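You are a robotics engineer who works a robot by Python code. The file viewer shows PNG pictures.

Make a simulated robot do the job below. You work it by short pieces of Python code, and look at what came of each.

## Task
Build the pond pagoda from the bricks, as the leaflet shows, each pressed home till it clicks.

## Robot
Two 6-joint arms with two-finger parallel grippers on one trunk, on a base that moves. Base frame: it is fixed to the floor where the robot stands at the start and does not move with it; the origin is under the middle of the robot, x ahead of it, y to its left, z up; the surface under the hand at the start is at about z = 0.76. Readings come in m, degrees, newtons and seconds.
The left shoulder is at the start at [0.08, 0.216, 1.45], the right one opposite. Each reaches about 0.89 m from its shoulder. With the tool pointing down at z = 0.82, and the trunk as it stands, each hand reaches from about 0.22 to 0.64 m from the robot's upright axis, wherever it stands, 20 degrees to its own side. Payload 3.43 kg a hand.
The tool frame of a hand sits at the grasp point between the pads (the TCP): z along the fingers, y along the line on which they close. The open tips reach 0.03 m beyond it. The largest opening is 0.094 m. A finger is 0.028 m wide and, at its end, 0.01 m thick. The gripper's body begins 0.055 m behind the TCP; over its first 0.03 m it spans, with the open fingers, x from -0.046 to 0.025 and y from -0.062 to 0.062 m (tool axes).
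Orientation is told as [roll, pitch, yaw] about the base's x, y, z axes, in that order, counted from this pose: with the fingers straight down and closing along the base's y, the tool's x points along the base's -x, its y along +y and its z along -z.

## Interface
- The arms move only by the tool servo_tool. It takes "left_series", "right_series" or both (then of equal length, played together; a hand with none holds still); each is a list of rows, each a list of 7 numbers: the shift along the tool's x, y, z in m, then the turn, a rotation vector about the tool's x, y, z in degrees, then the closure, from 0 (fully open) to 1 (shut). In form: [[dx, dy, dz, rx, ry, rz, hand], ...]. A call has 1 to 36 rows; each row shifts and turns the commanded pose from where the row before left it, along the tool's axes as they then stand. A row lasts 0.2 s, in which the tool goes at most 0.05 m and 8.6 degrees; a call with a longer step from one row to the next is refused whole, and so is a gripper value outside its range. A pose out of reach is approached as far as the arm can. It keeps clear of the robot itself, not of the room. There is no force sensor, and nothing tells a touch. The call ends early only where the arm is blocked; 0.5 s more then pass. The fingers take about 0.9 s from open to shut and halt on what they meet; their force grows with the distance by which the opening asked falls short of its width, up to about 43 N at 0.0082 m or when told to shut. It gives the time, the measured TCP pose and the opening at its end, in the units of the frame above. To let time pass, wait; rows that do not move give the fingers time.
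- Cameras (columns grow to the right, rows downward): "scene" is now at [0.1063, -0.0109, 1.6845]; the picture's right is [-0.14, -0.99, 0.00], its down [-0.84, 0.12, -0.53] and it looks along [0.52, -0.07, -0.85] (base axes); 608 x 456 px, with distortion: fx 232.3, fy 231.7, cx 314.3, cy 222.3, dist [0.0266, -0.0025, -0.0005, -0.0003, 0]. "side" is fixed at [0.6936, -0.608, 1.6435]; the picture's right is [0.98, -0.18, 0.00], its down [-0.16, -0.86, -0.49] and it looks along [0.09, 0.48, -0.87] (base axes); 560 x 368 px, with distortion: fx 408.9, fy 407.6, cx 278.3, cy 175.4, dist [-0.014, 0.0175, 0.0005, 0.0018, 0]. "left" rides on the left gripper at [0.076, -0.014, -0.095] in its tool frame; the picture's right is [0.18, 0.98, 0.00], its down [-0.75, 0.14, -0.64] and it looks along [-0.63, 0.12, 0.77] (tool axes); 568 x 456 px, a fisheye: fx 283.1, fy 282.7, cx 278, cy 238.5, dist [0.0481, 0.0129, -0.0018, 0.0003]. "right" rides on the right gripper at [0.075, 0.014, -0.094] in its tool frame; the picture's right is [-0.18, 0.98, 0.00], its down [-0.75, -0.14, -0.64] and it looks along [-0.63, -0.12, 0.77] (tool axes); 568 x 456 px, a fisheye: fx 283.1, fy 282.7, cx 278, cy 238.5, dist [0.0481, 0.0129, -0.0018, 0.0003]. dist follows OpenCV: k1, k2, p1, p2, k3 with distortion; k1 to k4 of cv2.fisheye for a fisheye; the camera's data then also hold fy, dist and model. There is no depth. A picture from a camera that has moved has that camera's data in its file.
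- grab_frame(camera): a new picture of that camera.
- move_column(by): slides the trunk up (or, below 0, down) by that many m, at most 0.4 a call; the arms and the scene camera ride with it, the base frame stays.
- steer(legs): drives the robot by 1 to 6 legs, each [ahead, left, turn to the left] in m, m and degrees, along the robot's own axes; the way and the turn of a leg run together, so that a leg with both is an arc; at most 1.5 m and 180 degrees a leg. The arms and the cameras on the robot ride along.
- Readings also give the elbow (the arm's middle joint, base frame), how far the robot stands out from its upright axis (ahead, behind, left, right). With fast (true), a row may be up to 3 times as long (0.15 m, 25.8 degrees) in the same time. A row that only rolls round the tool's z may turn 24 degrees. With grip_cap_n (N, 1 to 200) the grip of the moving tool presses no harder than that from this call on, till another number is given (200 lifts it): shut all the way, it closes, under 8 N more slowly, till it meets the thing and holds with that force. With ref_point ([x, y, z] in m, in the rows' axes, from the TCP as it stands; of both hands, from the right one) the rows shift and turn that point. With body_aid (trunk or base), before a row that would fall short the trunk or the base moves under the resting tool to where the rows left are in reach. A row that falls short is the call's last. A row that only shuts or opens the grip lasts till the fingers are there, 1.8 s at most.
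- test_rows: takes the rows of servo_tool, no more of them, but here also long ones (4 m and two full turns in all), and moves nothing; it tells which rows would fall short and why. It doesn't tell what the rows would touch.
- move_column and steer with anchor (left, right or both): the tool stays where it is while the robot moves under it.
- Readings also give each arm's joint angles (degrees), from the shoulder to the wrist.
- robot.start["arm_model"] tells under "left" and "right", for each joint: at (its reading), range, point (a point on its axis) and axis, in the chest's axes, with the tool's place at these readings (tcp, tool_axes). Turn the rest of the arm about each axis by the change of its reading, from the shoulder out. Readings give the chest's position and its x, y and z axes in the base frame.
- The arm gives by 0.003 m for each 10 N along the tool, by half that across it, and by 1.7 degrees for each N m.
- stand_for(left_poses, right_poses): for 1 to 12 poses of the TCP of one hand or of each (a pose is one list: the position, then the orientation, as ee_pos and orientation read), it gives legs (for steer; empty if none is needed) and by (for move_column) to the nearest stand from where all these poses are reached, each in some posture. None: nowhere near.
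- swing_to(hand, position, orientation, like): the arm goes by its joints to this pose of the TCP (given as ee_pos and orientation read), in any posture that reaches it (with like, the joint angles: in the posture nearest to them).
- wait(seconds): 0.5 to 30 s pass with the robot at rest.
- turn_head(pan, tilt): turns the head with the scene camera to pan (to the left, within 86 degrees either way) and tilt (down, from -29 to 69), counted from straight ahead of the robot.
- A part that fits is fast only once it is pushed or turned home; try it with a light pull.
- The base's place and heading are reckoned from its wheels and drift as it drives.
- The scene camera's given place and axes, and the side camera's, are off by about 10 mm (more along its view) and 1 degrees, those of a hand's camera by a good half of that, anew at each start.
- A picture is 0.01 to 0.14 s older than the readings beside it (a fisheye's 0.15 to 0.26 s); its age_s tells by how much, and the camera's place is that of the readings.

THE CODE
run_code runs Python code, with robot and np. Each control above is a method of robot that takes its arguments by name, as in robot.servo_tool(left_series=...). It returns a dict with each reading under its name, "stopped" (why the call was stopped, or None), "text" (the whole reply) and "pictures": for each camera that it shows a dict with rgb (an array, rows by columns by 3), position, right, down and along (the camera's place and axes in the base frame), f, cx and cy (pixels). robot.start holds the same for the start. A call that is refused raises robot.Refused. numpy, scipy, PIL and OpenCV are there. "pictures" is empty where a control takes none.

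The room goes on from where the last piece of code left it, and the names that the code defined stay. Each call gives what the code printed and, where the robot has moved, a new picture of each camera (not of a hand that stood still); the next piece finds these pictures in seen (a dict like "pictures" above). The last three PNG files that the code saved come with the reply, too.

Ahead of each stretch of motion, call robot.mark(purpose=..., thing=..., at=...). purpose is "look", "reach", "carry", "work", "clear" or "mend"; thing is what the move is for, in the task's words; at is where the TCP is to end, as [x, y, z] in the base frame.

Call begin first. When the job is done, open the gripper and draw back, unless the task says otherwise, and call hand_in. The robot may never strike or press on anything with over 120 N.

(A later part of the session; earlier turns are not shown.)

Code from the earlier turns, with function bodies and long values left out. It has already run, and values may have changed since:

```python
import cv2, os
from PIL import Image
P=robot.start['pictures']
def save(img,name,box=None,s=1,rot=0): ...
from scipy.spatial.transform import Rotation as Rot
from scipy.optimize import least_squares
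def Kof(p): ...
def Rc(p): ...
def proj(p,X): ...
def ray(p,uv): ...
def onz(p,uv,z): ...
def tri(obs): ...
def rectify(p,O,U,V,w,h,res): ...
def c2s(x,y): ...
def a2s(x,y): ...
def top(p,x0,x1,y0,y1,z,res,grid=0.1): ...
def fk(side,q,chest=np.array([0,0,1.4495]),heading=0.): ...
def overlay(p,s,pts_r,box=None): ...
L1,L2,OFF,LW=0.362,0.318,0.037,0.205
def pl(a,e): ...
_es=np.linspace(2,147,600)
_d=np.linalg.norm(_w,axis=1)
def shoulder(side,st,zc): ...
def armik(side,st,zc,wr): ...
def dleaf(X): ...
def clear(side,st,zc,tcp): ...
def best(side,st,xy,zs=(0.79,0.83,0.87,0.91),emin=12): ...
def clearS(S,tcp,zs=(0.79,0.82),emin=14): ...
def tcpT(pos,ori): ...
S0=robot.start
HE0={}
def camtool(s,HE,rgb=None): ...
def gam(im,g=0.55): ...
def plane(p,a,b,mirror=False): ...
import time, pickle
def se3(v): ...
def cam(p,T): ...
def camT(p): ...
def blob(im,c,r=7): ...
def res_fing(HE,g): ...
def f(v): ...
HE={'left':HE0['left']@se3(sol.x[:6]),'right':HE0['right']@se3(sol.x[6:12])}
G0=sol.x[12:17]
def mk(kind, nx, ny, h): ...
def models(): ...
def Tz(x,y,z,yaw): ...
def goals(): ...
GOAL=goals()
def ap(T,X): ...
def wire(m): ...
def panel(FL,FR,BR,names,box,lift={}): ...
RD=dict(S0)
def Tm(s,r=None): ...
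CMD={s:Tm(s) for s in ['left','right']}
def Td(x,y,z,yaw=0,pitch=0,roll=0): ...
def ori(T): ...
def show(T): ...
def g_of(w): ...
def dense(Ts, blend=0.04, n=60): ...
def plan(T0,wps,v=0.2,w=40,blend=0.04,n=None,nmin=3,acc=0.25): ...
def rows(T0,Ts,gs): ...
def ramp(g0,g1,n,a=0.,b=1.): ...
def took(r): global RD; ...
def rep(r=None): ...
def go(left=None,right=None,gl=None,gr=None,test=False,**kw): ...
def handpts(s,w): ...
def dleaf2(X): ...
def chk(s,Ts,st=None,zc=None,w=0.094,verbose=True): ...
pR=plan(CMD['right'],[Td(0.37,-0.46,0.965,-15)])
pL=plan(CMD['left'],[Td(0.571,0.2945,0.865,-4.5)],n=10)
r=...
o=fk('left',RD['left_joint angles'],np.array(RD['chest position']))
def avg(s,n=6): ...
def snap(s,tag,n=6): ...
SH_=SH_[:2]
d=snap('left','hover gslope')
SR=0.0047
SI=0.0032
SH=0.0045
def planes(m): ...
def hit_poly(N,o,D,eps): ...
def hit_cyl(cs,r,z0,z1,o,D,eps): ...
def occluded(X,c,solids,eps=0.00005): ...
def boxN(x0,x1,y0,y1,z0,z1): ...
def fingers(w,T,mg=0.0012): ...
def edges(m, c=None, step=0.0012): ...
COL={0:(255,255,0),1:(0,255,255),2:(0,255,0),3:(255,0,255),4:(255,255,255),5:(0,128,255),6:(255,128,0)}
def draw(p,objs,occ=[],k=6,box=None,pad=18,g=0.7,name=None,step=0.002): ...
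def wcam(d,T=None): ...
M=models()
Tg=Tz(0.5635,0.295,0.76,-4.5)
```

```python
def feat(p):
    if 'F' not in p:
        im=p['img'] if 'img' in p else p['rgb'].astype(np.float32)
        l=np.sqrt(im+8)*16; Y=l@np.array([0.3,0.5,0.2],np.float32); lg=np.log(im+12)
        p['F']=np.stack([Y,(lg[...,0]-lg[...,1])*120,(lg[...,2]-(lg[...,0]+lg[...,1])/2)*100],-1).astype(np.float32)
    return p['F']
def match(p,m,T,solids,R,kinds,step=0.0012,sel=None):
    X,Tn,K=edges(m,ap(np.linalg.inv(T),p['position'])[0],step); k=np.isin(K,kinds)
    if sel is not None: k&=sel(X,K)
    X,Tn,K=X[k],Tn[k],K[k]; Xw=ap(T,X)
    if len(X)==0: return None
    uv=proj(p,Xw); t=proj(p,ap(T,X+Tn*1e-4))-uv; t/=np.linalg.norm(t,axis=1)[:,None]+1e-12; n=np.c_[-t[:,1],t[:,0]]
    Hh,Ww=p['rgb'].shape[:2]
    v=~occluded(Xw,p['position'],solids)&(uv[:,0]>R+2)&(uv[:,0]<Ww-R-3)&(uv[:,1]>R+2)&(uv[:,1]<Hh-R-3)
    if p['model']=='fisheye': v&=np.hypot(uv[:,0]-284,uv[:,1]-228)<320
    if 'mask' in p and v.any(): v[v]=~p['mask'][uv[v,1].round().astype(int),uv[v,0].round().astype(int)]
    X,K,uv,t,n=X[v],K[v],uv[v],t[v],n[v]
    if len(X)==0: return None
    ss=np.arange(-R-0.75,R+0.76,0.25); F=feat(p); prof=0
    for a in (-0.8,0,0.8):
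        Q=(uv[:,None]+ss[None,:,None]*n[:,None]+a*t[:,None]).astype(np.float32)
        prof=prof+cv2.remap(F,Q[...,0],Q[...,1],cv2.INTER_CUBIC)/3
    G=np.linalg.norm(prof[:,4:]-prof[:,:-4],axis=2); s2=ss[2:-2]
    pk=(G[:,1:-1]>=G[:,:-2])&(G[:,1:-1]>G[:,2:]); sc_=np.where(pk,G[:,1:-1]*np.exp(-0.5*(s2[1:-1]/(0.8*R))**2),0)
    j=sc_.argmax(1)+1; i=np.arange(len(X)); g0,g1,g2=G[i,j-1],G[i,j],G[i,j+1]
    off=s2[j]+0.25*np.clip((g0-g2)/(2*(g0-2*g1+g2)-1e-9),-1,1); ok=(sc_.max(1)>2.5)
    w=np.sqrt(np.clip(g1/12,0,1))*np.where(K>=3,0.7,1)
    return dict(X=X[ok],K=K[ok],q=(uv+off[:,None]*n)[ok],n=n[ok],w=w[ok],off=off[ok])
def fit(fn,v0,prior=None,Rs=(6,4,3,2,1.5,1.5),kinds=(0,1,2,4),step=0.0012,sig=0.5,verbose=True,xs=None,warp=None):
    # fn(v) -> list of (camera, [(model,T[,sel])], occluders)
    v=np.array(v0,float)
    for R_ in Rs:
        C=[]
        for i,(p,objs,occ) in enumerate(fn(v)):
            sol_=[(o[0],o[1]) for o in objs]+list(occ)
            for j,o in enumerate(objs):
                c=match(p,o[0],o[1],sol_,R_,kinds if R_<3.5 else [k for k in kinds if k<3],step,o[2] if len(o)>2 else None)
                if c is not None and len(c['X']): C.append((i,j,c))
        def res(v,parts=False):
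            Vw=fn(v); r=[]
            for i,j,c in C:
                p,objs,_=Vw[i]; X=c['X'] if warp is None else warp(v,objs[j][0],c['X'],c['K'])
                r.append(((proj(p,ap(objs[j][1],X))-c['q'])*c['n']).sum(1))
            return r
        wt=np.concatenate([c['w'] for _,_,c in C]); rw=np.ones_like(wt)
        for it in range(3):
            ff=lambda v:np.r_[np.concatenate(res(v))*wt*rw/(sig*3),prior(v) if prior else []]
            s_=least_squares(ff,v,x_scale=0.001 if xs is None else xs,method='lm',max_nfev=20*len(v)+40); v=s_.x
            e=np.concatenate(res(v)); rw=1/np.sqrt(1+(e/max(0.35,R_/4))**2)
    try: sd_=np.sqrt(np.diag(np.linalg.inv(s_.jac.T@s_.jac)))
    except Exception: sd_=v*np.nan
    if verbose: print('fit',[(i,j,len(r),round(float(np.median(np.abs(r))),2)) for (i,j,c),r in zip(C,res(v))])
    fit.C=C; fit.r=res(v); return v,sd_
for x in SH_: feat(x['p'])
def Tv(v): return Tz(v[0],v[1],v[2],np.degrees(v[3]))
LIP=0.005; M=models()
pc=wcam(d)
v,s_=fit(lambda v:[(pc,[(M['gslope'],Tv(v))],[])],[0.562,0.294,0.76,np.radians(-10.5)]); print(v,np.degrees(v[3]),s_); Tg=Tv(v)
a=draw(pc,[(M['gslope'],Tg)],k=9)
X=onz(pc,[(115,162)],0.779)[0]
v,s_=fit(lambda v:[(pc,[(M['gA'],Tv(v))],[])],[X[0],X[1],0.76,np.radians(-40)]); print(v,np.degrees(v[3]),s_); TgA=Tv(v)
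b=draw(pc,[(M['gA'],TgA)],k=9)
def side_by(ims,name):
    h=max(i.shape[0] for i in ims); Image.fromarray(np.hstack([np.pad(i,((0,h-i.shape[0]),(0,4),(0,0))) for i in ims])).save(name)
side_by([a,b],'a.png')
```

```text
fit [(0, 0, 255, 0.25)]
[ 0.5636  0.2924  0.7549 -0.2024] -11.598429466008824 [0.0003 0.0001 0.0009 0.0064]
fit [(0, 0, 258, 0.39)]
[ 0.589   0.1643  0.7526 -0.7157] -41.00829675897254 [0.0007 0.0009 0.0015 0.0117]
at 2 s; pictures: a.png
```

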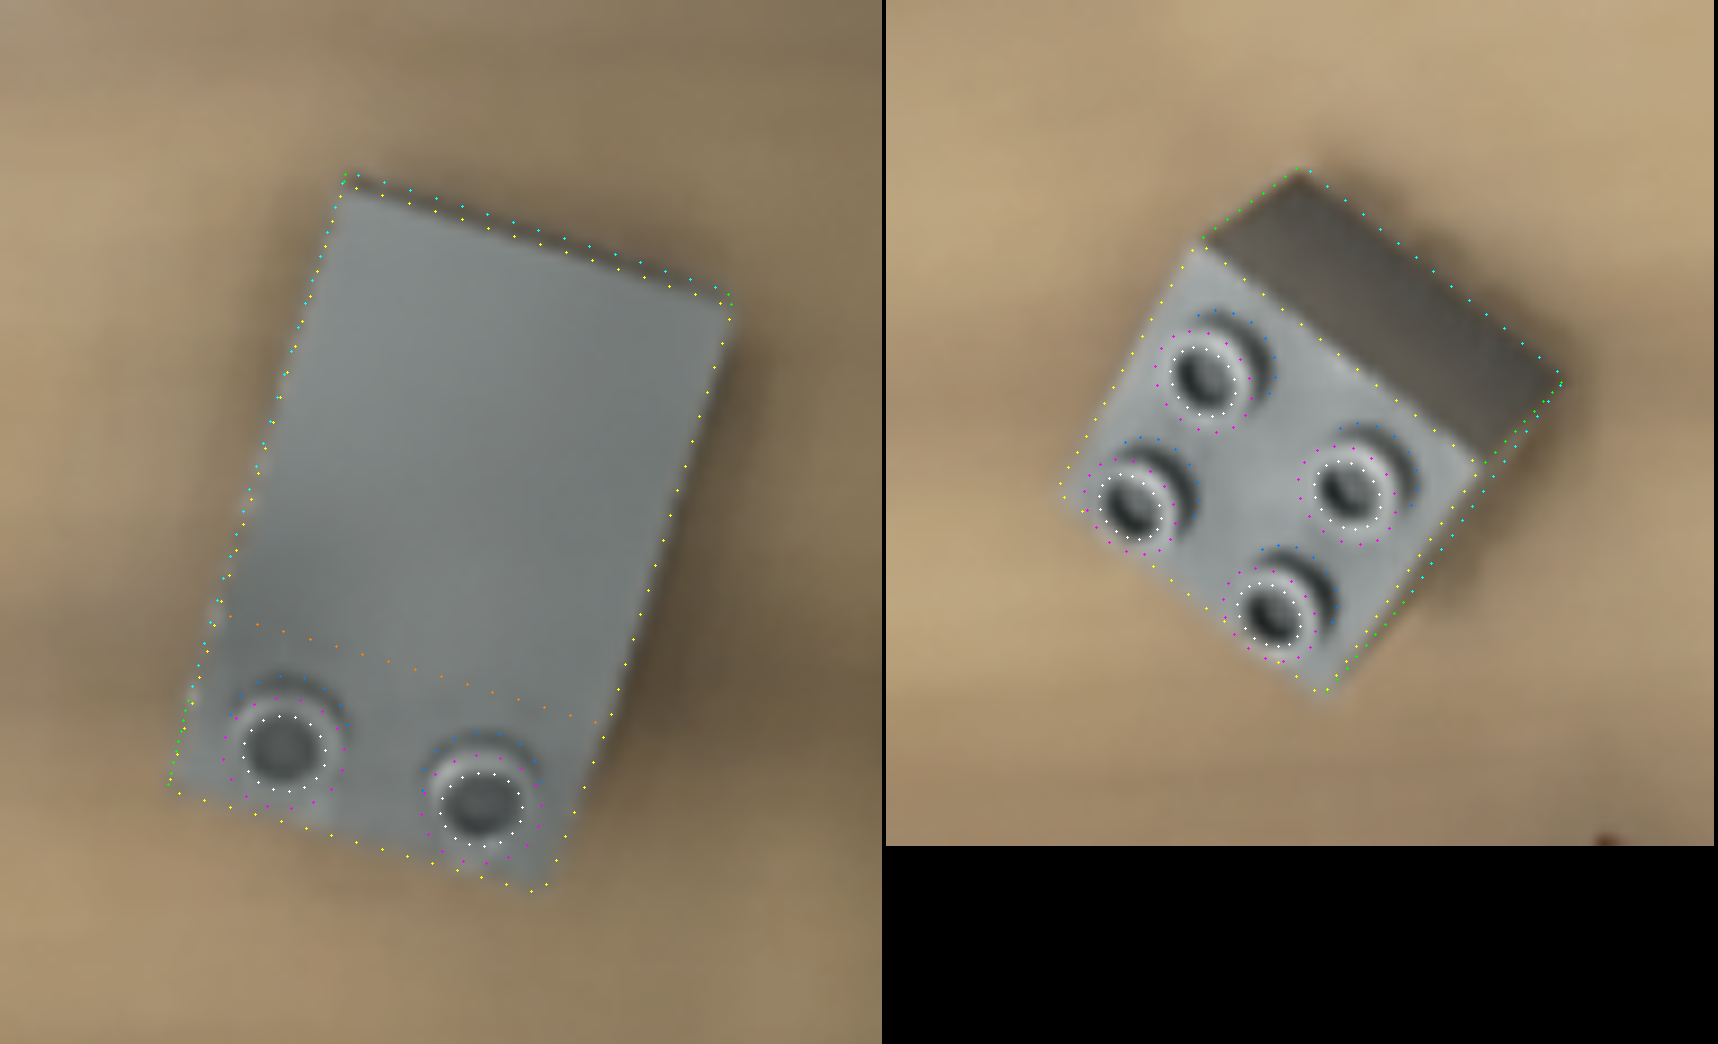

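```python
SI=0.0028; M=models()
sdA=avg('side',8); scA=avg('scene',8); feat(sdA); feat(scA)
names=['plate','gslope','gA','green','gB','brown','pink','redA','redB','orA','orB','yel']
init={'plate':(0.817,0.001,10.5),'gslope':(0.564,0.299,-11.6),'gA':(0.590,0.170,-41),'green':(0.704,-0.076,22),'gB':(0.927,-0.351,45),'brown':(0.839,-0.183,0),'pink':(0.579,-0.43,0),'redA':(0.661,0.058,20),'redB':(0.921,-0.159,76),'orA':(0.672,0.202,-31),'orB':(0.721,-0.277,105),'yel':(0.789,0.25,90)}
PS={}
for n in names:
    x,y,a=init[n]
    v,s_=fit(lambda v:[(sdA,[(M[n],Tz(v[0],v[1],0.757,np.degrees(v[2])))],[])],[x,y,np.radians(a)],prior=lambda v:[(v[2]-np.radians(a))/0.3],Rs=(4,3,2,1.5),kinds=(0,1,2),step=0.002,verbose=False)
    PS[n]=Tz(v[0],v[1],0.757,np.degrees(v[2])); print(n,v[:2],np.degrees(v[2]).round(1))
draw(sdA,[(M[n],PS[n]) for n in names],k=5,name='a.png',step=0.004);
```

```text
plate [0.8186 0.0031] 10.8
gslope [0.5651 0.2979] -9.3
gA [0.5899 0.1696] -42.7
green [ 0.7047 -0.0768] 23.2
gB [ 0.9274 -0.3496] 43.4
brown [ 0.8401 -0.1819] 0.7
pink [ 0.5798 -0.4293] -2.2
redA [0.6597 0.0572] 24.0
redB [ 0.919  -0.1598] 76.5
orA [0.6746 0.2049] -27.0
orB [ 0.7214 -0.2787] 106.4
yel [0.7943 0.2491] 86.3
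at 2 s; pictures: a.png
```

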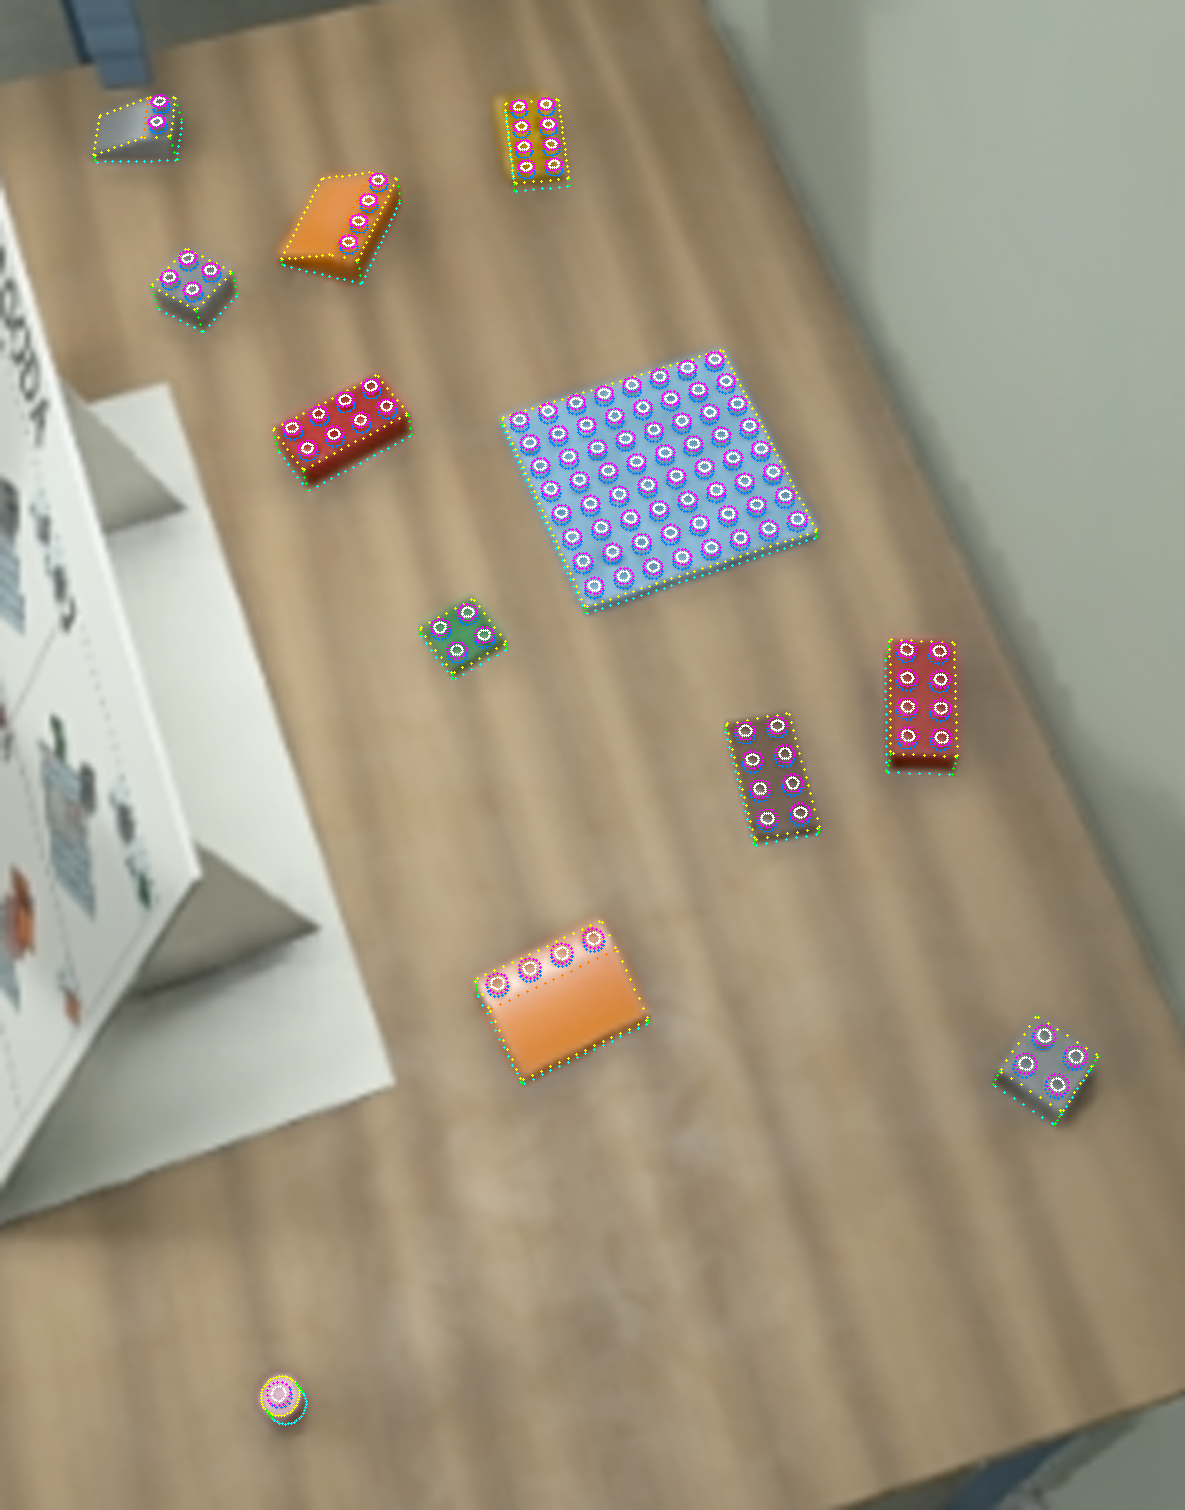

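```python
PS['yel']=Tz(0.791,0.25,0.757,88.5)
def yawof(T): return np.degrees(np.arctan2(T[1,0],T[0,0]))
def bestT(d):
    # average of commanded pose, reading and picture pose
    Ts=[d['cmd'],d['T'],d['Tpic']]; T=np.eye(4); T[:3,3]=np.mean([t[:3,3] for t in Ts],0); T[:3,:3]=Rot.from_matrix([t[:3,:3] for t in Ts]).mean().as_matrix(); return T
views=[SH_[0],SH_[2]]; vn=[['plate','gslope','gA','green','gB','brown','redA','orA','orB','yel'],['plate','gslope','gA','redA','orA']]
dv=[]
for d_,ns in zip(views,vn):
    T0=bestT(d_)
    fn=lambda v:[(cam(d_['p'],T0@se3(v)@HE['left']),[(M[n],PS[n]) for n in ns],fingers(d_['w'],T0@se3(v)))]
    v,s_=fit(fn,np.zeros(6),prior=lambda v:np.r_[v[:3]/0.01,v[3:]/0.02],Rs=(7,5,3,2),kinds=(0,1,2),step=0.003); print(v); dv.append(v)
nn=len(names)
def unpack(v):
    z=v[0]; ps={n:Tz(v[2+3*i],v[3+3*i],z,np.degrees(v[4+3*i])) for i,n in enumerate(names)}; o=2+3*nn
    return ps,v[o:o+6],[v[o+6+6*i:o+12+6*i] for i in range(2)],v[o+18:o+24]
def fnJ(v):
    ps,dsd,dvs,dh=unpack(v); out=[(cam(sdA,camT(sdA)@se3(dsd)),[(M[n],ps[n]) for n in names],[])]
    for d_,ns,x in zip(views,vn,dvs):
        T=bestT(d_)@se3(x); out.append((cam(d_['p'],T@HE['left']@se3(dh)),[(M[n],ps[n]) for n in ns],fingers(d_['w'],T)))
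    return out
def prJ(v):
    ps,dsd,dvs,dh=unpack(v)
    return np.r_[dsd[:3]/0.01,dsd[3:]/0.015,np.concatenate([np.r_[x[:3]/0.0007,x[3:]/0.003] for x in dvs]),res_fing({'left':HE['left']@se3(dh)},G0),dh[:3]/0.002,dh[3:]/0.008,v[1]/0.02,v[4+3*names.index('pink')]/0.01]
v0=np.r_[0.757,0,np.concatenate([[PS[n][0,3],PS[n][1,3],np.radians(yawof(PS[n]))] for n in names]),np.zeros(6),dv[0],dv[1],np.zeros(6)]
t0=time.time()
vJ,sJ=fit(fnJ,v0,prior=prJ,Rs=(3,2,1.5),kinds=(0,1,2),step=0.003,warp=lambda v,m,X,K:X*(1+v[1]))
print(time.time()-t0); print('z',vJ[0],sJ[0],'scale',vJ[1],sJ[1]); ps,dsd,dvs,dh=unpack(vJ); print(dsd,dvs,dh)
for n in names: print(n,ps[n][:2,3],round(yawof(ps[n]),1))
Vw=fnJ(vJ)
draw(Vw[1][0],Vw[1][1],Vw[1][2],k=3,name='a.png',step=0.004); draw(Vw[2][0],Vw[2][1],Vw[2][2],k=4,name='b.png',step=0.004);
```

```text
fit [(0, 0, 71, 0.58), (0, 1, 87, 0.36), (0, 2, 76, 0.51), (0, 3, 62, 0.66), (0, 4, 72, 0.22), (0, 5, 74, 0.58), (0, 6, 83, 0.42), (0, 7, 119, 0.61), (0, 8, 99, 0.5), (0, 9, 86, 0.92)]
[-0.0028  0.0039 -0.0053 -0.0005  0.0121  0.0048]
fit [(0, 0, 22, 0.84), (0, 1, 87, 0.62), (0, 2, 75, 0.55), (0, 3, 95, 0.46), (0, 4, 8, 0.7)]
[-0.0028  0.0062 -0.0032  0.005   0.0141  0.0082]
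fit [(0, 0, 256, 0.19), (0, 1, 89, 0.22), (0, 2, 76, 0.25), (0, 3, 66, 0.39), (0, 4, 79, 0.17), (0, 5, 99, 0.16), (0, 6, 73, 0.09), (0, 7, 108, 0.45), (0, 8, 111, 0.33), (0, 9, 120, 0.43), (0, 10, 120, 0.33), (0, 11, 90, 0.6), (1, 0, 70, 0.45), (1, 1, 87, 0.18), (1, 2, 72, 0.21), (1, 3, 60, 0.71), (1, 4, 72, 0.25), (1, 5, 74, 0.41), (1, 6, 80, 0.41), (1, 7, 119, 0.48), (1, 8, 98, 0.56), (1, 9, 92, 0.57), (2, 0, 24, 0.76), (2, 1, 87, 0.23), (2, 2, 70, 0.22), (2, 3, 92, 0.49), (2, 4, 11, 0.49)]
44.26497197151184
z 0.755766776641366 0.0016898536011789032 scale -0.003088768572552931 0.006065127460402516
[ 0.0073 -0.004   0.003  -0.0065 -0.0077 -0.0027] [array([ 0.0003, -0.0001,  0.    , -0.0006,  0.0023, -0.0001]), array([-0.0003,  0.0001, -0.    , -0.0002, -0.0001,  0.0004])] [ 0.      0.0001 -0.      0.0007 -0.0005  0.0004]
plate [0.8171 0.0002] 11.1
gslope [0.5628 0.2924] -11.3
gA [0.5879 0.1657] -39.8
green [ 0.7038 -0.0788] 23.8
gB [ 0.9274 -0.3502] 43.5
brown [ 0.8396 -0.1832] 1.4
pink [ 0.5812 -0.431 ] -0.0
redA [0.6586 0.0545] 23.6
redB [ 0.918  -0.1611] 76.9
orA [0.6718 0.2001] -28.8
orB [ 0.7218 -0.28  ] 107.3
yel [0.7892 0.249 ] 84.7
at 2 s; pictures: a.png, b.png
```

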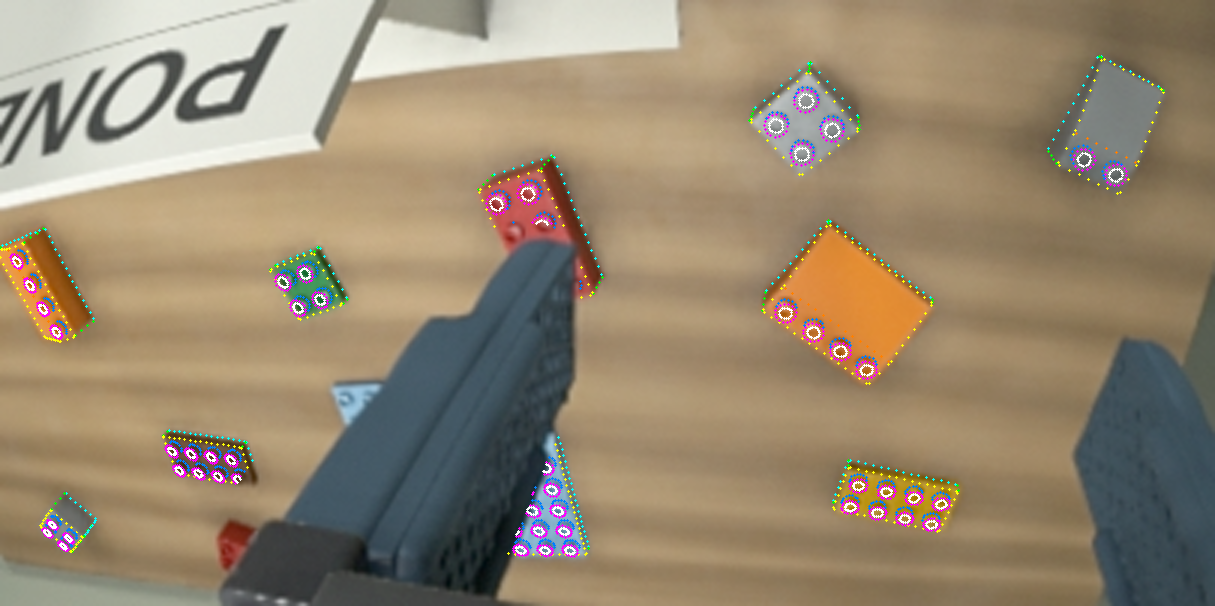

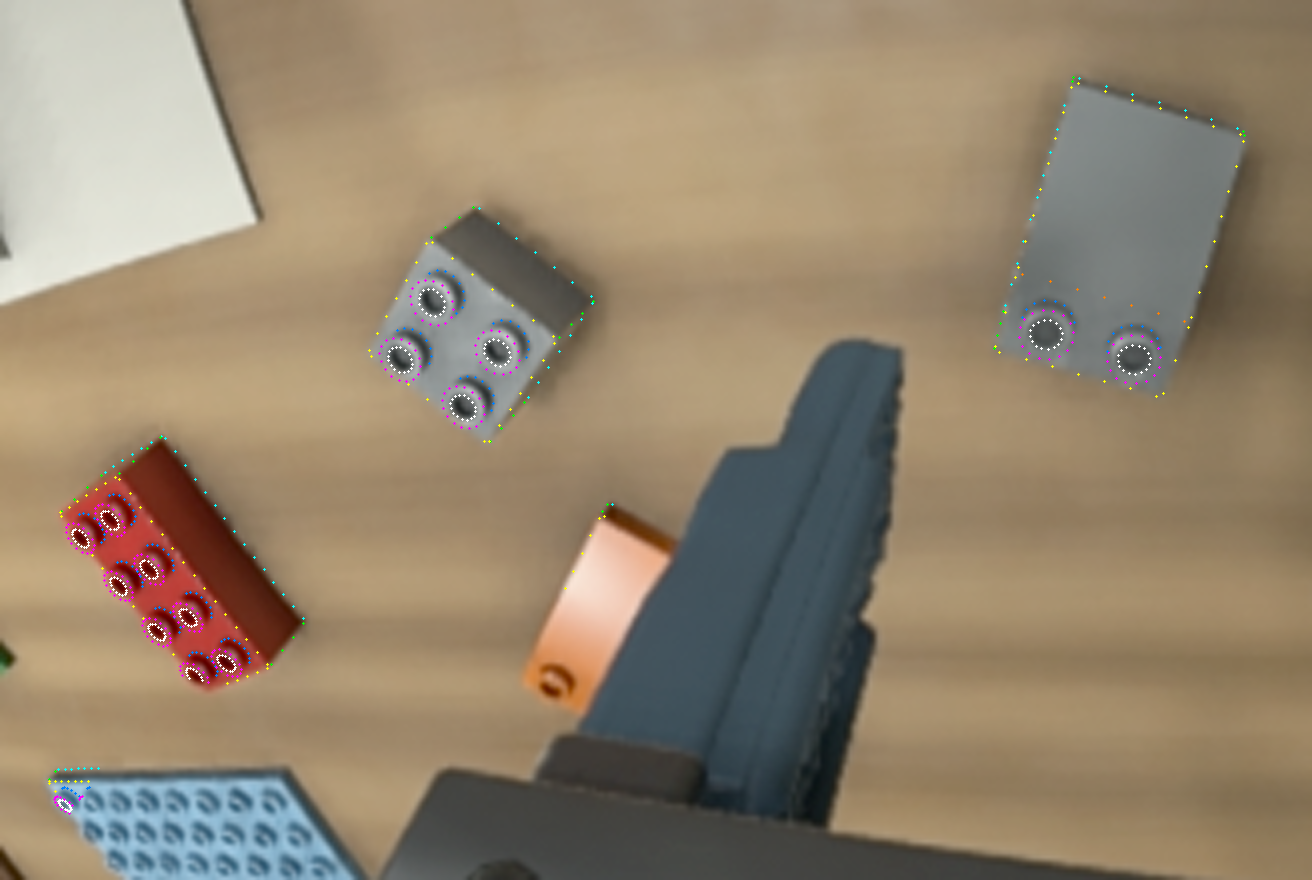

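```python
PS=ps; ZTAB=0.7556; sdC=Vw[0][0]; L0=Vw[1][0]; L1c=Vw[2][0]
R0c=cam(SH_[1]['p'],bestT(SH_[1])@HE['right']); R1c=cam(SH_[3]['p'],bestT(SH_[3])@HE['right'])
def tilesat(lst,name,r=14,k=10):
    ims=[]
    for p,c in lst:
        c=(int(round(c[0])),int(round(c[1]))); src=np.pad(gam(p['rgb'],0.8),((r,r),(r,r),(0,0)))
        im=cv2.resize(src[c[1]:c[1]+2*r+1,c[0]:c[0]+2*r+1],None,fx=k,fy=k,interpolation=cv2.INTER_CUBIC)
        cv2.drawMarker(im,(r*k+k//2,r*k+k//2),(255,0,0),cv2.MARKER_CROSS,14,1); cv2.putText(im,str(c),(3,14),0,0.5,(255,0,0),1); ims.append(im)
    while len(ims)%5: ims.append(ims[0]*0)
    Image.fromarray(np.vstack([np.hstack(ims[i:i+5]) for i in range(0,len(ims),5)])).save(name)
tilesat([(sdC,(142,45)),(L0,(107,126)),(sdC,(191,214)),(R1c,(530,397)),(sdC,(146,284)),(R1c,(402,143)),(R0c,(183,125)),(R0c,(524,29)),(sdC,(114,137)),(R1c,(224,183)),(R0c,(45,147)),(sdC,(93,69)),(sdC,(286,27)),(sdC,(416,307)),(R1c,(272,91))],'a.png')
save(gam(scA['rgb'],0.7),'b.png',(190,150,450,350),5)
```

```text
at 2 s; pictures: a.png, b.png
```

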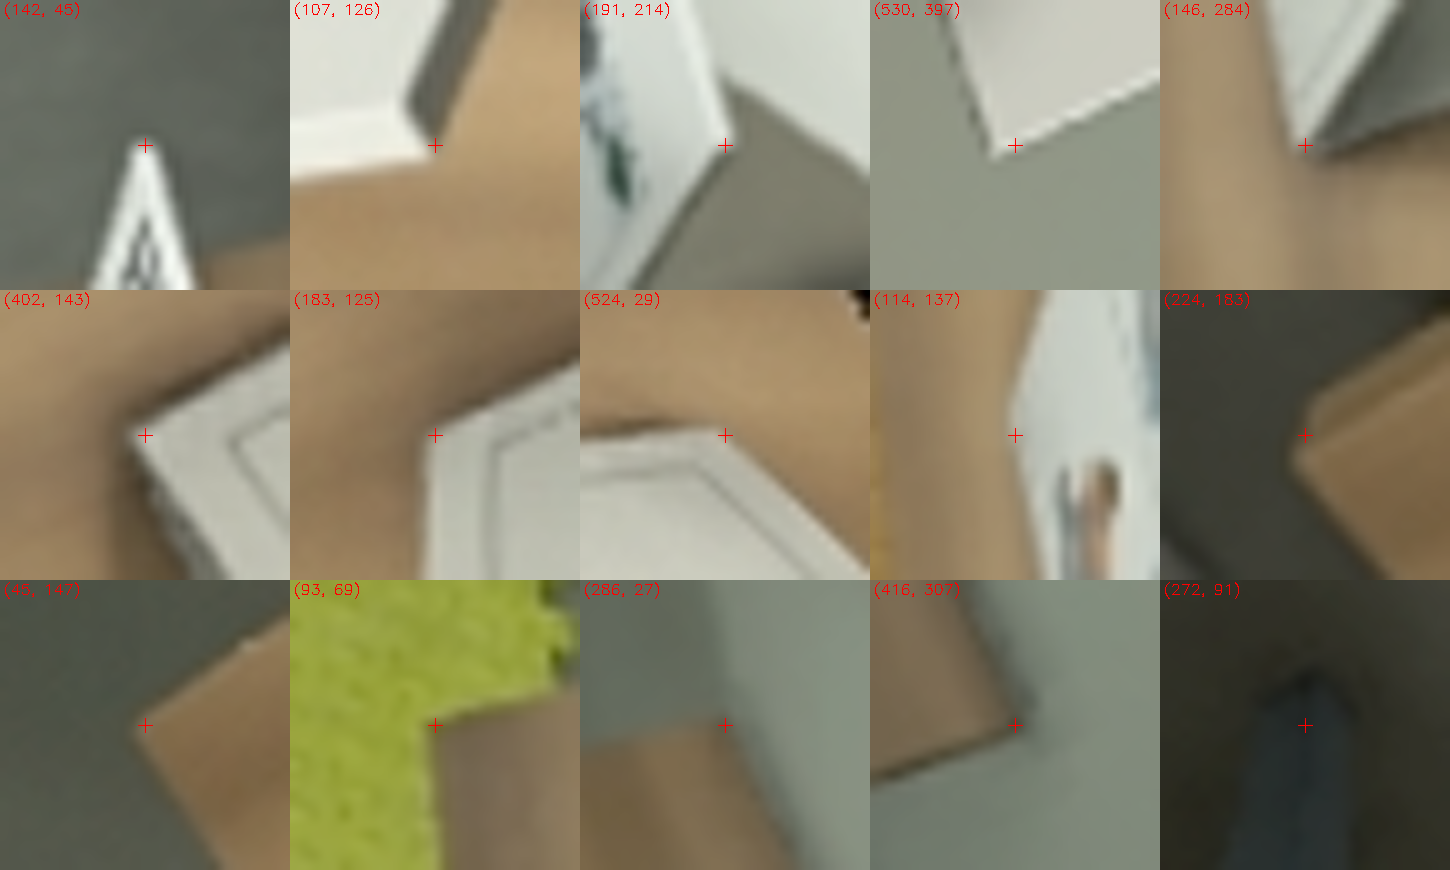

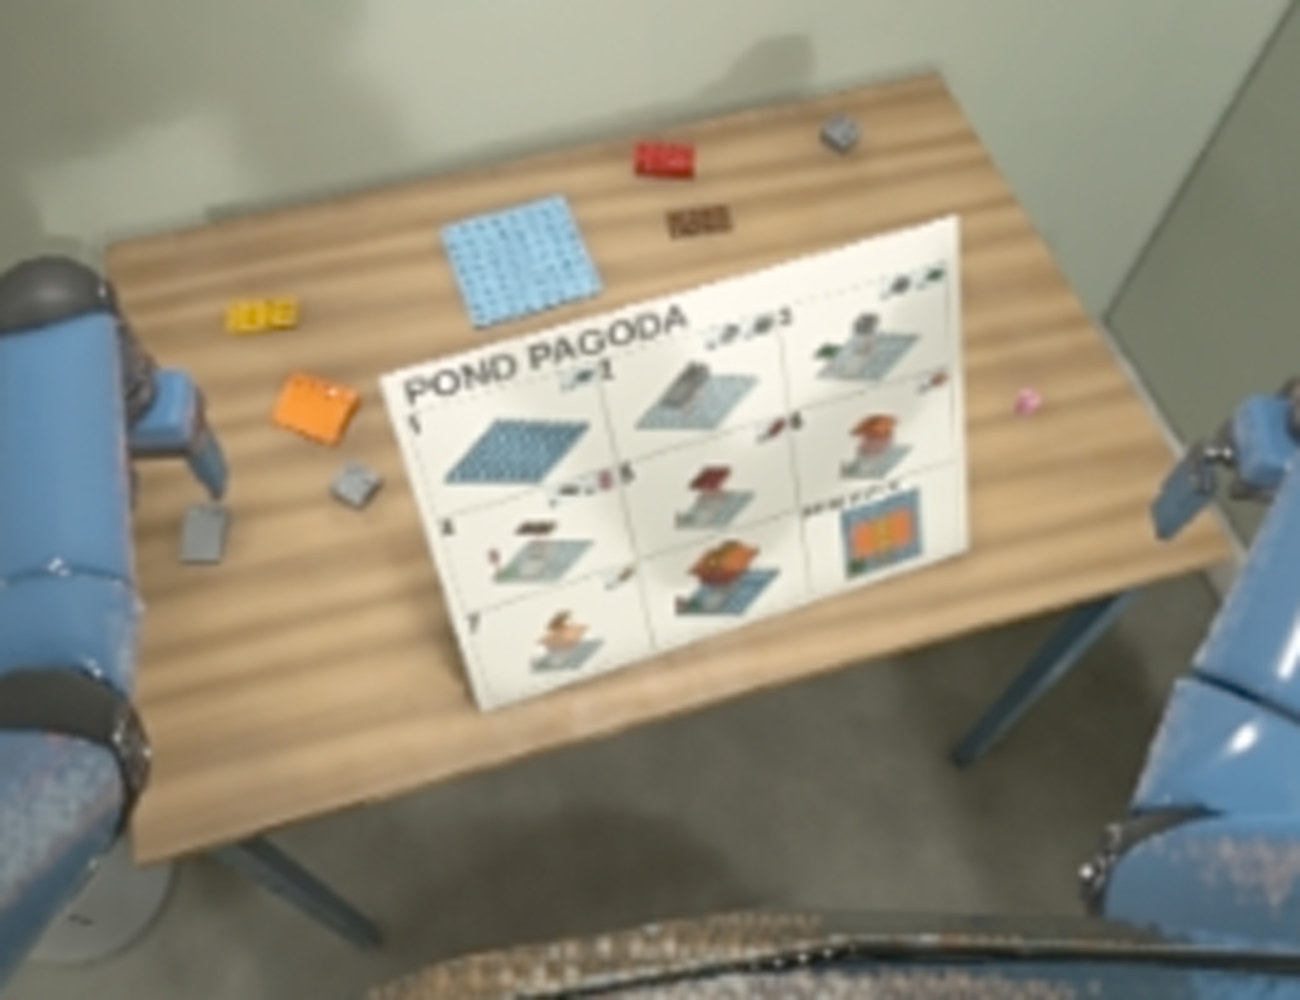

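```python
vis=['plate','gslope','gA','gB','brown','redB','orA','yel','pink']
v,s_=fit(lambda v:[(cam(scA,camT(scA)@se3(v)),[(M[n],PS[n]) for n in vis],[])],np.zeros(6),prior=lambda v:np.r_[v[:3]/0.01,v[3:]/0.015],Rs=(3,2,1.5,1.5),kinds=(0,1,2),step=0.004); print(v,s_)
dsc=v; scC=cam(scA,camT(scA)@se3(v)); dsdF=dsd.copy()
b2s=lambda x,y:(190+(x+.5)/5-.5,150+(y+.5)/5-.5)
TLb=tri([(sdC,(142.6,44.3)),(L0,(106.6,127.2)),(scC,b2s(380,373))]); TRb=tri([(sdC,(192,213.5)),(R1c,(527.6,398.5)),(scC,b2s(958,214))])
BRf=tri([(sdC,(145,284)),(R1c,(400,143)),(R0c,(182,124.2)),(scC,b2s(969,551))]); BLf=tri([(sdC,(113.3,135.5)),(R0c,(523.5,28)),(scC,b2s(482,713))])
for x in [TLb,TRb,BRf,BLf]: print(x)
print('table FR',tri([(R1c,(222.6,185.7)),(R0c,(43.7,147.4))]),onz(R1c,(222.6,185.7),ZTAB))
print('FL',onz(sdC,(92,68.7),ZTAB),onz(scC,b2s(134,865),ZTAB),'BL',onz(sdC,(286,26),ZTAB),onz(scC,b2s(104,243),ZTAB),'BR',onz(sdC,(416.5,307),ZTAB),onz(scC,b2s(937,71),ZTAB))
print('legs',onz(scC,[b2s(383,942),b2s(368,953),b2s(950,760),b2s(965,770)],0),onz(R1c,[(267,89),(273,85.5),(277,90)],0))
```

```text
fit [(0, 0, 184, 0.27), (0, 1, 62, 0.32), (0, 2, 54, 0.28), (0, 3, 52, 0.29), (0, 4, 68, 0.25), (0, 5, 71, 0.44), (0, 6, 86, 0.34), (0, 7, 65, 0.64), (0, 8, 67, 0.58)]
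[-0.0026  0.0043  0.0124  0.0091 -0.0071  0.0103] [0.0072 0.006  0.0024 0.0053 0.0063 0.0022]
(array([0.5303, 0.1003, 1.0224]), [array([-0.2,  0.7]), array([-5.3, 10.6]), array([-0.7,  1.1])])
(array([ 0.6042, -0.3121,  1.0239]), [array([-1. ,  0.8]), array([-1.9,  2.4]), array([-1. ,  0.2])])
(array([ 0.452 , -0.3387,  0.7637]), [array([-0.6,  1.6]), array([ 1.6, -0. ]), array([-0.1,  0.3]), array([-0.4, -0.1])])
(array([0.378 , 0.0733, 0.7626]), [array([-0.1,  0. ]), array([-0.1,  0.1]), array([-0., -0.])])
table FR (array([ 0.4218, -0.5614,  0.7537]), [array([0. , 0.1]), array([ 0. , -0.1])]) [[ 0.4208 -0.5605  0.7556]]
FL [[0.3092 0.3325 0.7556]] [[0.3091 0.3338 0.7556]] BL [[0.9012 0.4044 0.7556]] [[0.9054 0.4086 0.7556]] BR [[ 1.0133 -0.4829  0.7556]] [[ 1.009  -0.4806  0.7556]]
legs [[ 0.3301  0.2915  0.    ]
 [ 0.3204  0.3109  0.    ]
 [ 0.4414 -0.4976  0.    ]
 [ 0.4254 -0.514   0.    ]] [[ 0.4441 -0.5399  0.    ]
 [ 0.4416 -0.5147  0.    ]
 [ 0.4629 -0.5088  0.    ]]
at 2 s; pictures: none, as the robot has not moved
```

```python
O=np.array([0.529,0.100,1.023]); U=np.array([0.604,-0.312,1.023])-O; W=np.linalg.norm(U); U/=W
V=np.array([0.378,0.073,0.762])-O; V-=U*(V@U); H=np.linalg.norm(V); V/=H
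LF=dict(O=O,U=U,V=V,W=W,H=H); WALL=(np.array([0.903,0.405]),np.array([0.9925,0.122]))
print(onz(L0,(106.6,127.2),1.02),onz(L0,(104.3,121.8),1.022))
im=cv2.resize(gam(sdA['rgb'],0.7)[110:350,0:140],None,fx=6,fy=6,interpolation=cv2.INTER_CUBIC)
Image.fromarray(im).save('a.png')
```

```text
[[0.5267 0.1018 1.02  ]] [[0.5238 0.1023 1.022 ]]
at 2 s; pictures: a.png
```

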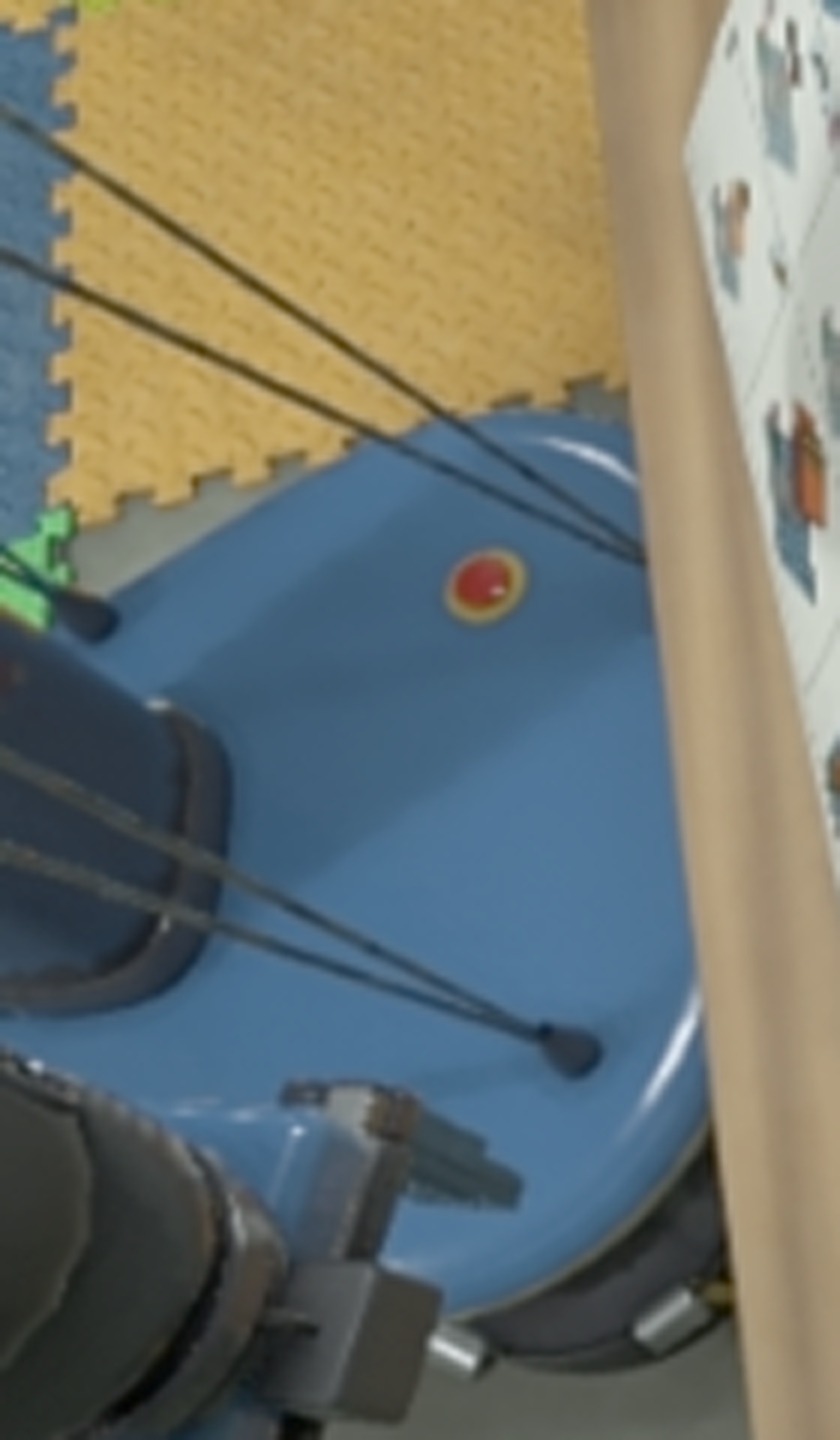

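```python
z2s=lambda x,y:((x+.5)/6-.5,110+(y+.5)/6-.5)
for ra,la in [(((540,1032),(0,756)),((640,549),(0,108))),(((540,1037),(0,851)),((640,562),(0,256)))]:
    n1,d1=plane(sdC,*[z2s(*a) for a in ra]); n2,d2=plane(sdC,*[z2s(*a) for a in la],mirror=True)
    print([ (z,np.linalg.solve(np.array([n1[:2],n2[:2]]),[d1-n1[2]*z,d2-n2[2]*z]).round(3).tolist()) for z in [0.25,0.5,0.7,0.75,1.0,1.3]])
for z in [0.2,0.25,0.3]:
    print(z,onz(sdC,[z2s(*a) for a in [(110,600),(300,482),(440,415),(520,405),(620,420),(440,1322),(560,1280),(640,1215),(710,1110),(232,800),(215,920),(150,700),(60,1015)]],z)[:,:2].round(3).tolist())
print(onz(sdC,[z2s(*a) for a in [(490,1365),(580,1372),(680,1350),(735,1300)]],0.08))
```

```text
[(0.25, [0.166, -0.168]), (0.5, [0.13, -0.155]), (0.7, [0.101, -0.144]), (0.75, [0.094, -0.142]), (1.0, [0.058, -0.128]), (1.3, [0.015, -0.113])]
[(0.25, [0.162, -0.161]), (0.5, [0.084, -0.149]), (0.7, [0.022, -0.139]), (0.75, [0.007, -0.136]), (1.0, [-0.071, -0.124]), (1.3, [-0.164, -0.109])]
0.2 [[-0.19, 0.217], [-0.076, 0.284], [0.013, 0.319], [0.067, 0.318], [0.134, 0.294], [0.051, -0.276], [0.117, -0.265], [0.161, -0.237], [0.2, -0.184], [-0.097, 0.062], [-0.099, -0.015], [-0.155, 0.14], [-0.184, -0.059]]
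0.25 [[-0.159, 0.189], [-0.049, 0.253], [0.037, 0.287], [0.089, 0.286], [0.154, 0.262], [0.074, -0.288], [0.137, -0.277], [0.179, -0.25], [0.217, -0.198], [-0.069, 0.039], [-0.071, -0.036], [-0.126, 0.115], [-0.153, -0.077]]
0.3 [[-0.128, 0.16], [-0.022, 0.222], [0.061, 0.255], [0.111, 0.254], [0.173, 0.231], [0.096, -0.299], [0.157, -0.289], [0.198, -0.262], [0.234, -0.213], [-0.041, 0.016], [-0.043, -0.056], [-0.096, 0.089], [-0.122, -0.096]]
[[ 0.0286 -0.2793  0.08  ]
 [ 0.0823 -0.2929  0.08  ]
 [ 0.1414 -0.2908  0.08  ]
 [ 0.174  -0.2674  0.08  ]]
at 2 s; pictures: none, as the robot has not moved
```

```python
EDGE=(np.array([0.309,0.333]),np.array([0.9923,0.1243]))
LEGS=np.array([[0.342,0.305],[0.446,-0.524]])
hb=np.array([(0.23,0),(0.225,0.18),(0.19,0.25),(0.15,0.29),(0.08,0.295),(0.03,0.285),(-0.05,0.253),(-0.16,0.19),(-0.28,0.11),(-0.336,0)])
BASEP=np.vstack([hb,(hb*[1,-1])[::-1][1:-1]]).astype(np.float32)
def room(st):
    c,s=np.cos(np.radians(st[2])),np.sin(np.radians(st[2])); Rm=np.array([[c,-s],[s,c]])
    sy=np.array([[0.099,0.144],[0.099,-0.144],[-0.15,0.14],[-0.15,-0.14]])@Rm.T+st[:2]
    ms=(-(sy-EDGE[0])@EDGE[1]).min()-0.003
    ml=min(-cv2.pointPolygonTest(BASEP,tuple(((l-st[:2])@Rm).astype(float)),True) for l in LEGS)-0.018
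    return ms,ml
def bestS(S2,xyz,emin=22,up=0.03):
    b=(-1,None)
    r=np.hypot(xyz[0]-S2[0],xyz[1]-S2[1]); Dm=np.interp(emin,_es[45:],_d[45:])
    if r>=Dm: return b
    zc=min(1.505,xyz[2]+LW+np.sqrt(Dm**2-r*r)-1e-4)
    c=clearS(np.array([S2[0],S2[1],zc]),xyz,zs=(xyz[2],xyz[2]+up),emin=0)
    return (-1,None) if c is None else (c+0.001,zc)
TP=PS['plate']; gp=lambda n:(TP@GOAL[n])[:3,3]; pp=lambda n:PS[n][:3,3]
stage={'A':('left',{'p_slope':gp('gslope')+[0,0,0.036],'gA':pp('gA')+[0,0,0.036],'p_gA':gp('gA')+[0,0,0.036],'green':pp('green')+[0,0,0.031],'p_green':gp('green')+[0,0,0.031]}),
'B':('right',{'gB':pp('gB')+[0,0,0.036],'p_gB':gp('gB')+[0,0,0.036],'brown':pp('brown')+[0,0,0.031],'pink':pp('pink')+[0,0,0.036],'p_pink':gp('pink')+[0,0,0.036],'redB':pp('redB')+[0,0,0.036],'redA':pp('redA')+[0,0,0.038],'p_redA':gp('redA')+[0,0,0.036]}),
'C':('left',{'orA':pp('orA')+[0,0,0.036],'orB':pp('orB')+[0,0.008,0.036],'yel':pp('yel')+[0,0,0.031],'p_orB':gp('orB')+[0,0,0.036]})}
for k,(s,tg) in stage.items():
    res_=[]
    for h in np.arange(-70,71,5):
        for y in np.arange(-0.30,0.11,0.015):
            st=np.array([0.2,y,h]); st[0]+=(room(st)[0]-0.015)/0.9923
            ms,ml=room(st)
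            if ml<0.02: continue
            S2=shoulder(s,st,0)[:2]; cs={n:bestS(S2,x) for n,x in tg.items()}
            res_.append((min(c[0] for c in cs.values()),st,ml,S2,cs))
    res_.sort(key=lambda x:-x[0]); print(k); seenh=set()
    for c,st,ml,S2,cs in res_:
        if st[2] in seenh: continue
        seenh.add(st[2]); print('  %.0f'%(c*1000),st.round(3),'leg %.3f'%ml,S2.round(3),{n:(round(a*1000),round(b,2) if b else b) for n,(a,b) in cs.items()})
        if len(seenh)>=7: break
```

```text
A
  30 [  0.176   0.015 -20.   ] leg 0.020 [0.324 0.19 ] {'p_slope': (56, np.float64(1.47)), 'gA': (31, 1.5), 'p_gA': (51, np.float64(1.43)), 'green': (30, np.float64(1.49)), 'p_green': (58, np.float64(1.5))}
  29 [  0.162   0.03  -30.   ] leg 0.027 [0.338 0.177] {'p_slope': (64, np.float64(1.49)), 'gA': (29, 1.5), 'p_gA': (61, np.float64(1.46)), 'green': (33, 1.5), 'p_green': (54, 1.5)}
  28 [  0.169   0.015 -25.   ] leg 0.031 [0.332 0.177] {'p_slope': (61, np.float64(1.49)), 'gA': (28, 1.5), 'p_gA': (57, np.float64(1.45)), 'green': (33, np.float64(1.5)), 'p_green': (57, 1.5)}
  28 [  0.156   0.045 -35.   ] leg 0.024 [0.345 0.176] {'p_slope': (66, np.float64(1.5)), 'gA': (28, 1.5), 'p_gA': (64, np.float64(1.46)), 'green': (31, 1.5), 'p_green': (51, 1.5)}
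  28 [  0.185   0.    -15.   ] leg 0.023 [0.318 0.188] {'p_slope': (54, np.float64(1.47)), 'gA': (31, 1.5), 'p_gA': (48, np.float64(1.43)), 'green': (28, np.float64(1.49)), 'p_green': (56, np.float64(1.49))}
  28 [  0.151   0.06  -40.   ] leg 0.021 [0.35  0.174] {'p_slope': (69, np.float64(1.5)), 'gA': (28, 1.5), 'p_gA': (67, np.float64(1.47)), 'green': (29, 1.5), 'p_green': (48, 1.5)}
  27 [  0.196  -0.015 -10.   ] leg 0.028 [0.312 0.183] {'p_slope': (52, np.float64(1.46)), 'gA': (30, 1.5), 'p_gA': (45, np.float64(1.42)), 'green': (27, np.float64(1.48)), 'p_green': (54, np.float64(1.49))}
B
  29 [ 0.194 -0.3   60.   ] leg 0.060 [ 0.421 -0.339] {'gB': (67, np.float64(1.45)), 'p_gB': (72, np.float64(1.46)), 'brown': (63, 1.5), 'pink': (65, 1.5), 'p_pink': (55, np.float64(1.47)), 'redB': (54, np.float64(1.43)), 'redA': (29, np.float64(1.5)), 'p_redA': (93, np.float64(1.48))}
  28 [ 0.192 -0.27  55.   ] leg 0.080 [ 0.414 -0.328] {'gB': (62, np.float64(1.44)), 'p_gB': (72, np.float64(1.46)), 'brown': (63, np.float64(1.5)), 'pink': (64, 1.5), 'p_pink': (56, np.float64(1.47)), 'redB': (52, np.float64(1.42)), 'redA': (28, 1.5), 'p_redA': (93, np.float64(1.48))}
  27 [ 0.193 -0.255 50.   ] leg 0.085 [ 0.409 -0.333] {'gB': (59, np.float64(1.44)), 'p_gB': (69, np.float64(1.46)), 'brown': (61, np.float64(1.5)), 'pink': (65, 1.5), 'p_pink': (53, np.float64(1.46)), 'redB': (48, np.float64(1.42)), 'redA': (27, np.float64(1.5)), 'p_redA': (90, np.float64(1.47))}
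  27 [ 0.193 -0.225 45.   ] leg 0.103 [ 0.402 -0.321] {'gB': (53, np.float64(1.43)), 'p_gB': (68, np.float64(1.46)), 'brown': (59, np.float64(1.5)), 'pink': (64, 1.5), 'p_pink': (53, np.float64(1.47)), 'redB': (46, np.float64(1.41)), 'redA': (27, 1.5), 'p_redA': (90, np.float64(1.47))}
  26 [ 0.196 -0.21  40.   ] leg 0.105 [ 0.396 -0.324] {'gB': (50, np.float64(1.42)), 'p_gB': (65, np.float64(1.45)), 'brown': (56, np.float64(1.49)), 'pink': (65, 1.5), 'p_pink': (50, np.float64(1.46)), 'redB': (41, np.float64(1.4)), 'redA': (26, np.float64(1.5)), 'p_redA': (86, np.float64(1.47))}
  25 [ 0.199 -0.18  35.   ] leg 0.123 [ 0.388 -0.311] {'gB': (43, np.float64(1.41)), 'p_gB': (65, np.float64(1.45)), 'brown': (54, np.float64(1.49)), 'pink': (63, 1.5), 'p_pink': (50, np.float64(1.46)), 'redB': (38, np.float64(1.4)), 'redA': (25, 1.5), 'p_redA': (86, np.float64(1.47))}
  24 [ 0.205 -0.165 30.   ] leg 0.126 [ 0.382 -0.312] {'gB': (39, np.float64(1.4)), 'p_gB': (61, np.float64(1.44)), 'brown': (51, np.float64(1.48)), 'pink': (64, 1.5), 'p_pink': (48, np.float64(1.46)), 'redB': (34, np.float64(1.39)), 'redA': (24, np.float64(1.5)), 'p_redA': (83, np.float64(1.46))}
C
  24 [  0.151   0.075 -60.   ] leg 0.033 [0.377 0.114] {'orA': (25, 1.5), 'orB': (24, np.float64(1.44)), 'yel': (84, 1.5), 'p_orB': (73, 1.5)}
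  23 [  0.153   0.03  -50.   ] leg 0.061 [0.369 0.108] {'orA': (23, 1.5), 'orB': (23, np.float64(1.44)), 'yel': (88, 1.5), 'p_orB': (75, 1.5)}
  22 [  0.153   0.09  -65.   ] leg 0.022 [0.382 0.109] {'orA': (22, 1.5), 'orB': (27, np.float64(1.45)), 'yel': (81, 1.5), 'p_orB': (70, 1.5)}
  22 [  0.15   0.06 -55.  ] leg 0.041 [0.372 0.118] {'orA': (27, 1.5), 'orB': (22, np.float64(1.43)), 'yel': (87, 1.5), 'p_orB': (76, 1.5)}
  21 [  0.16   -0.015 -40.   ] leg 0.089 [0.36  0.099] {'orA': (22, 1.5), 'orB': (21, np.float64(1.44)), 'yel': (88, np.float64(1.5)), 'p_orB': (78, 1.5)}
  20 [  0.155   0.015 -45.   ] leg 0.069 [0.364 0.111] {'orA': (26, 1.5), 'orB': (20, np.float64(1.43)), 'yel': (92, 1.5), 'p_orB': (79, 1.5)}
  19 [  0.173  -0.06  -30.   ] leg 0.114 [0.35  0.087] {'orA': (19, 1.5), 'orB': (20, np.float64(1.44)), 'yel': (80, np.float64(1.49)), 'p_orB': (82, 1.5)}
at 2 s; pictures: none, as the robot has not moved
```

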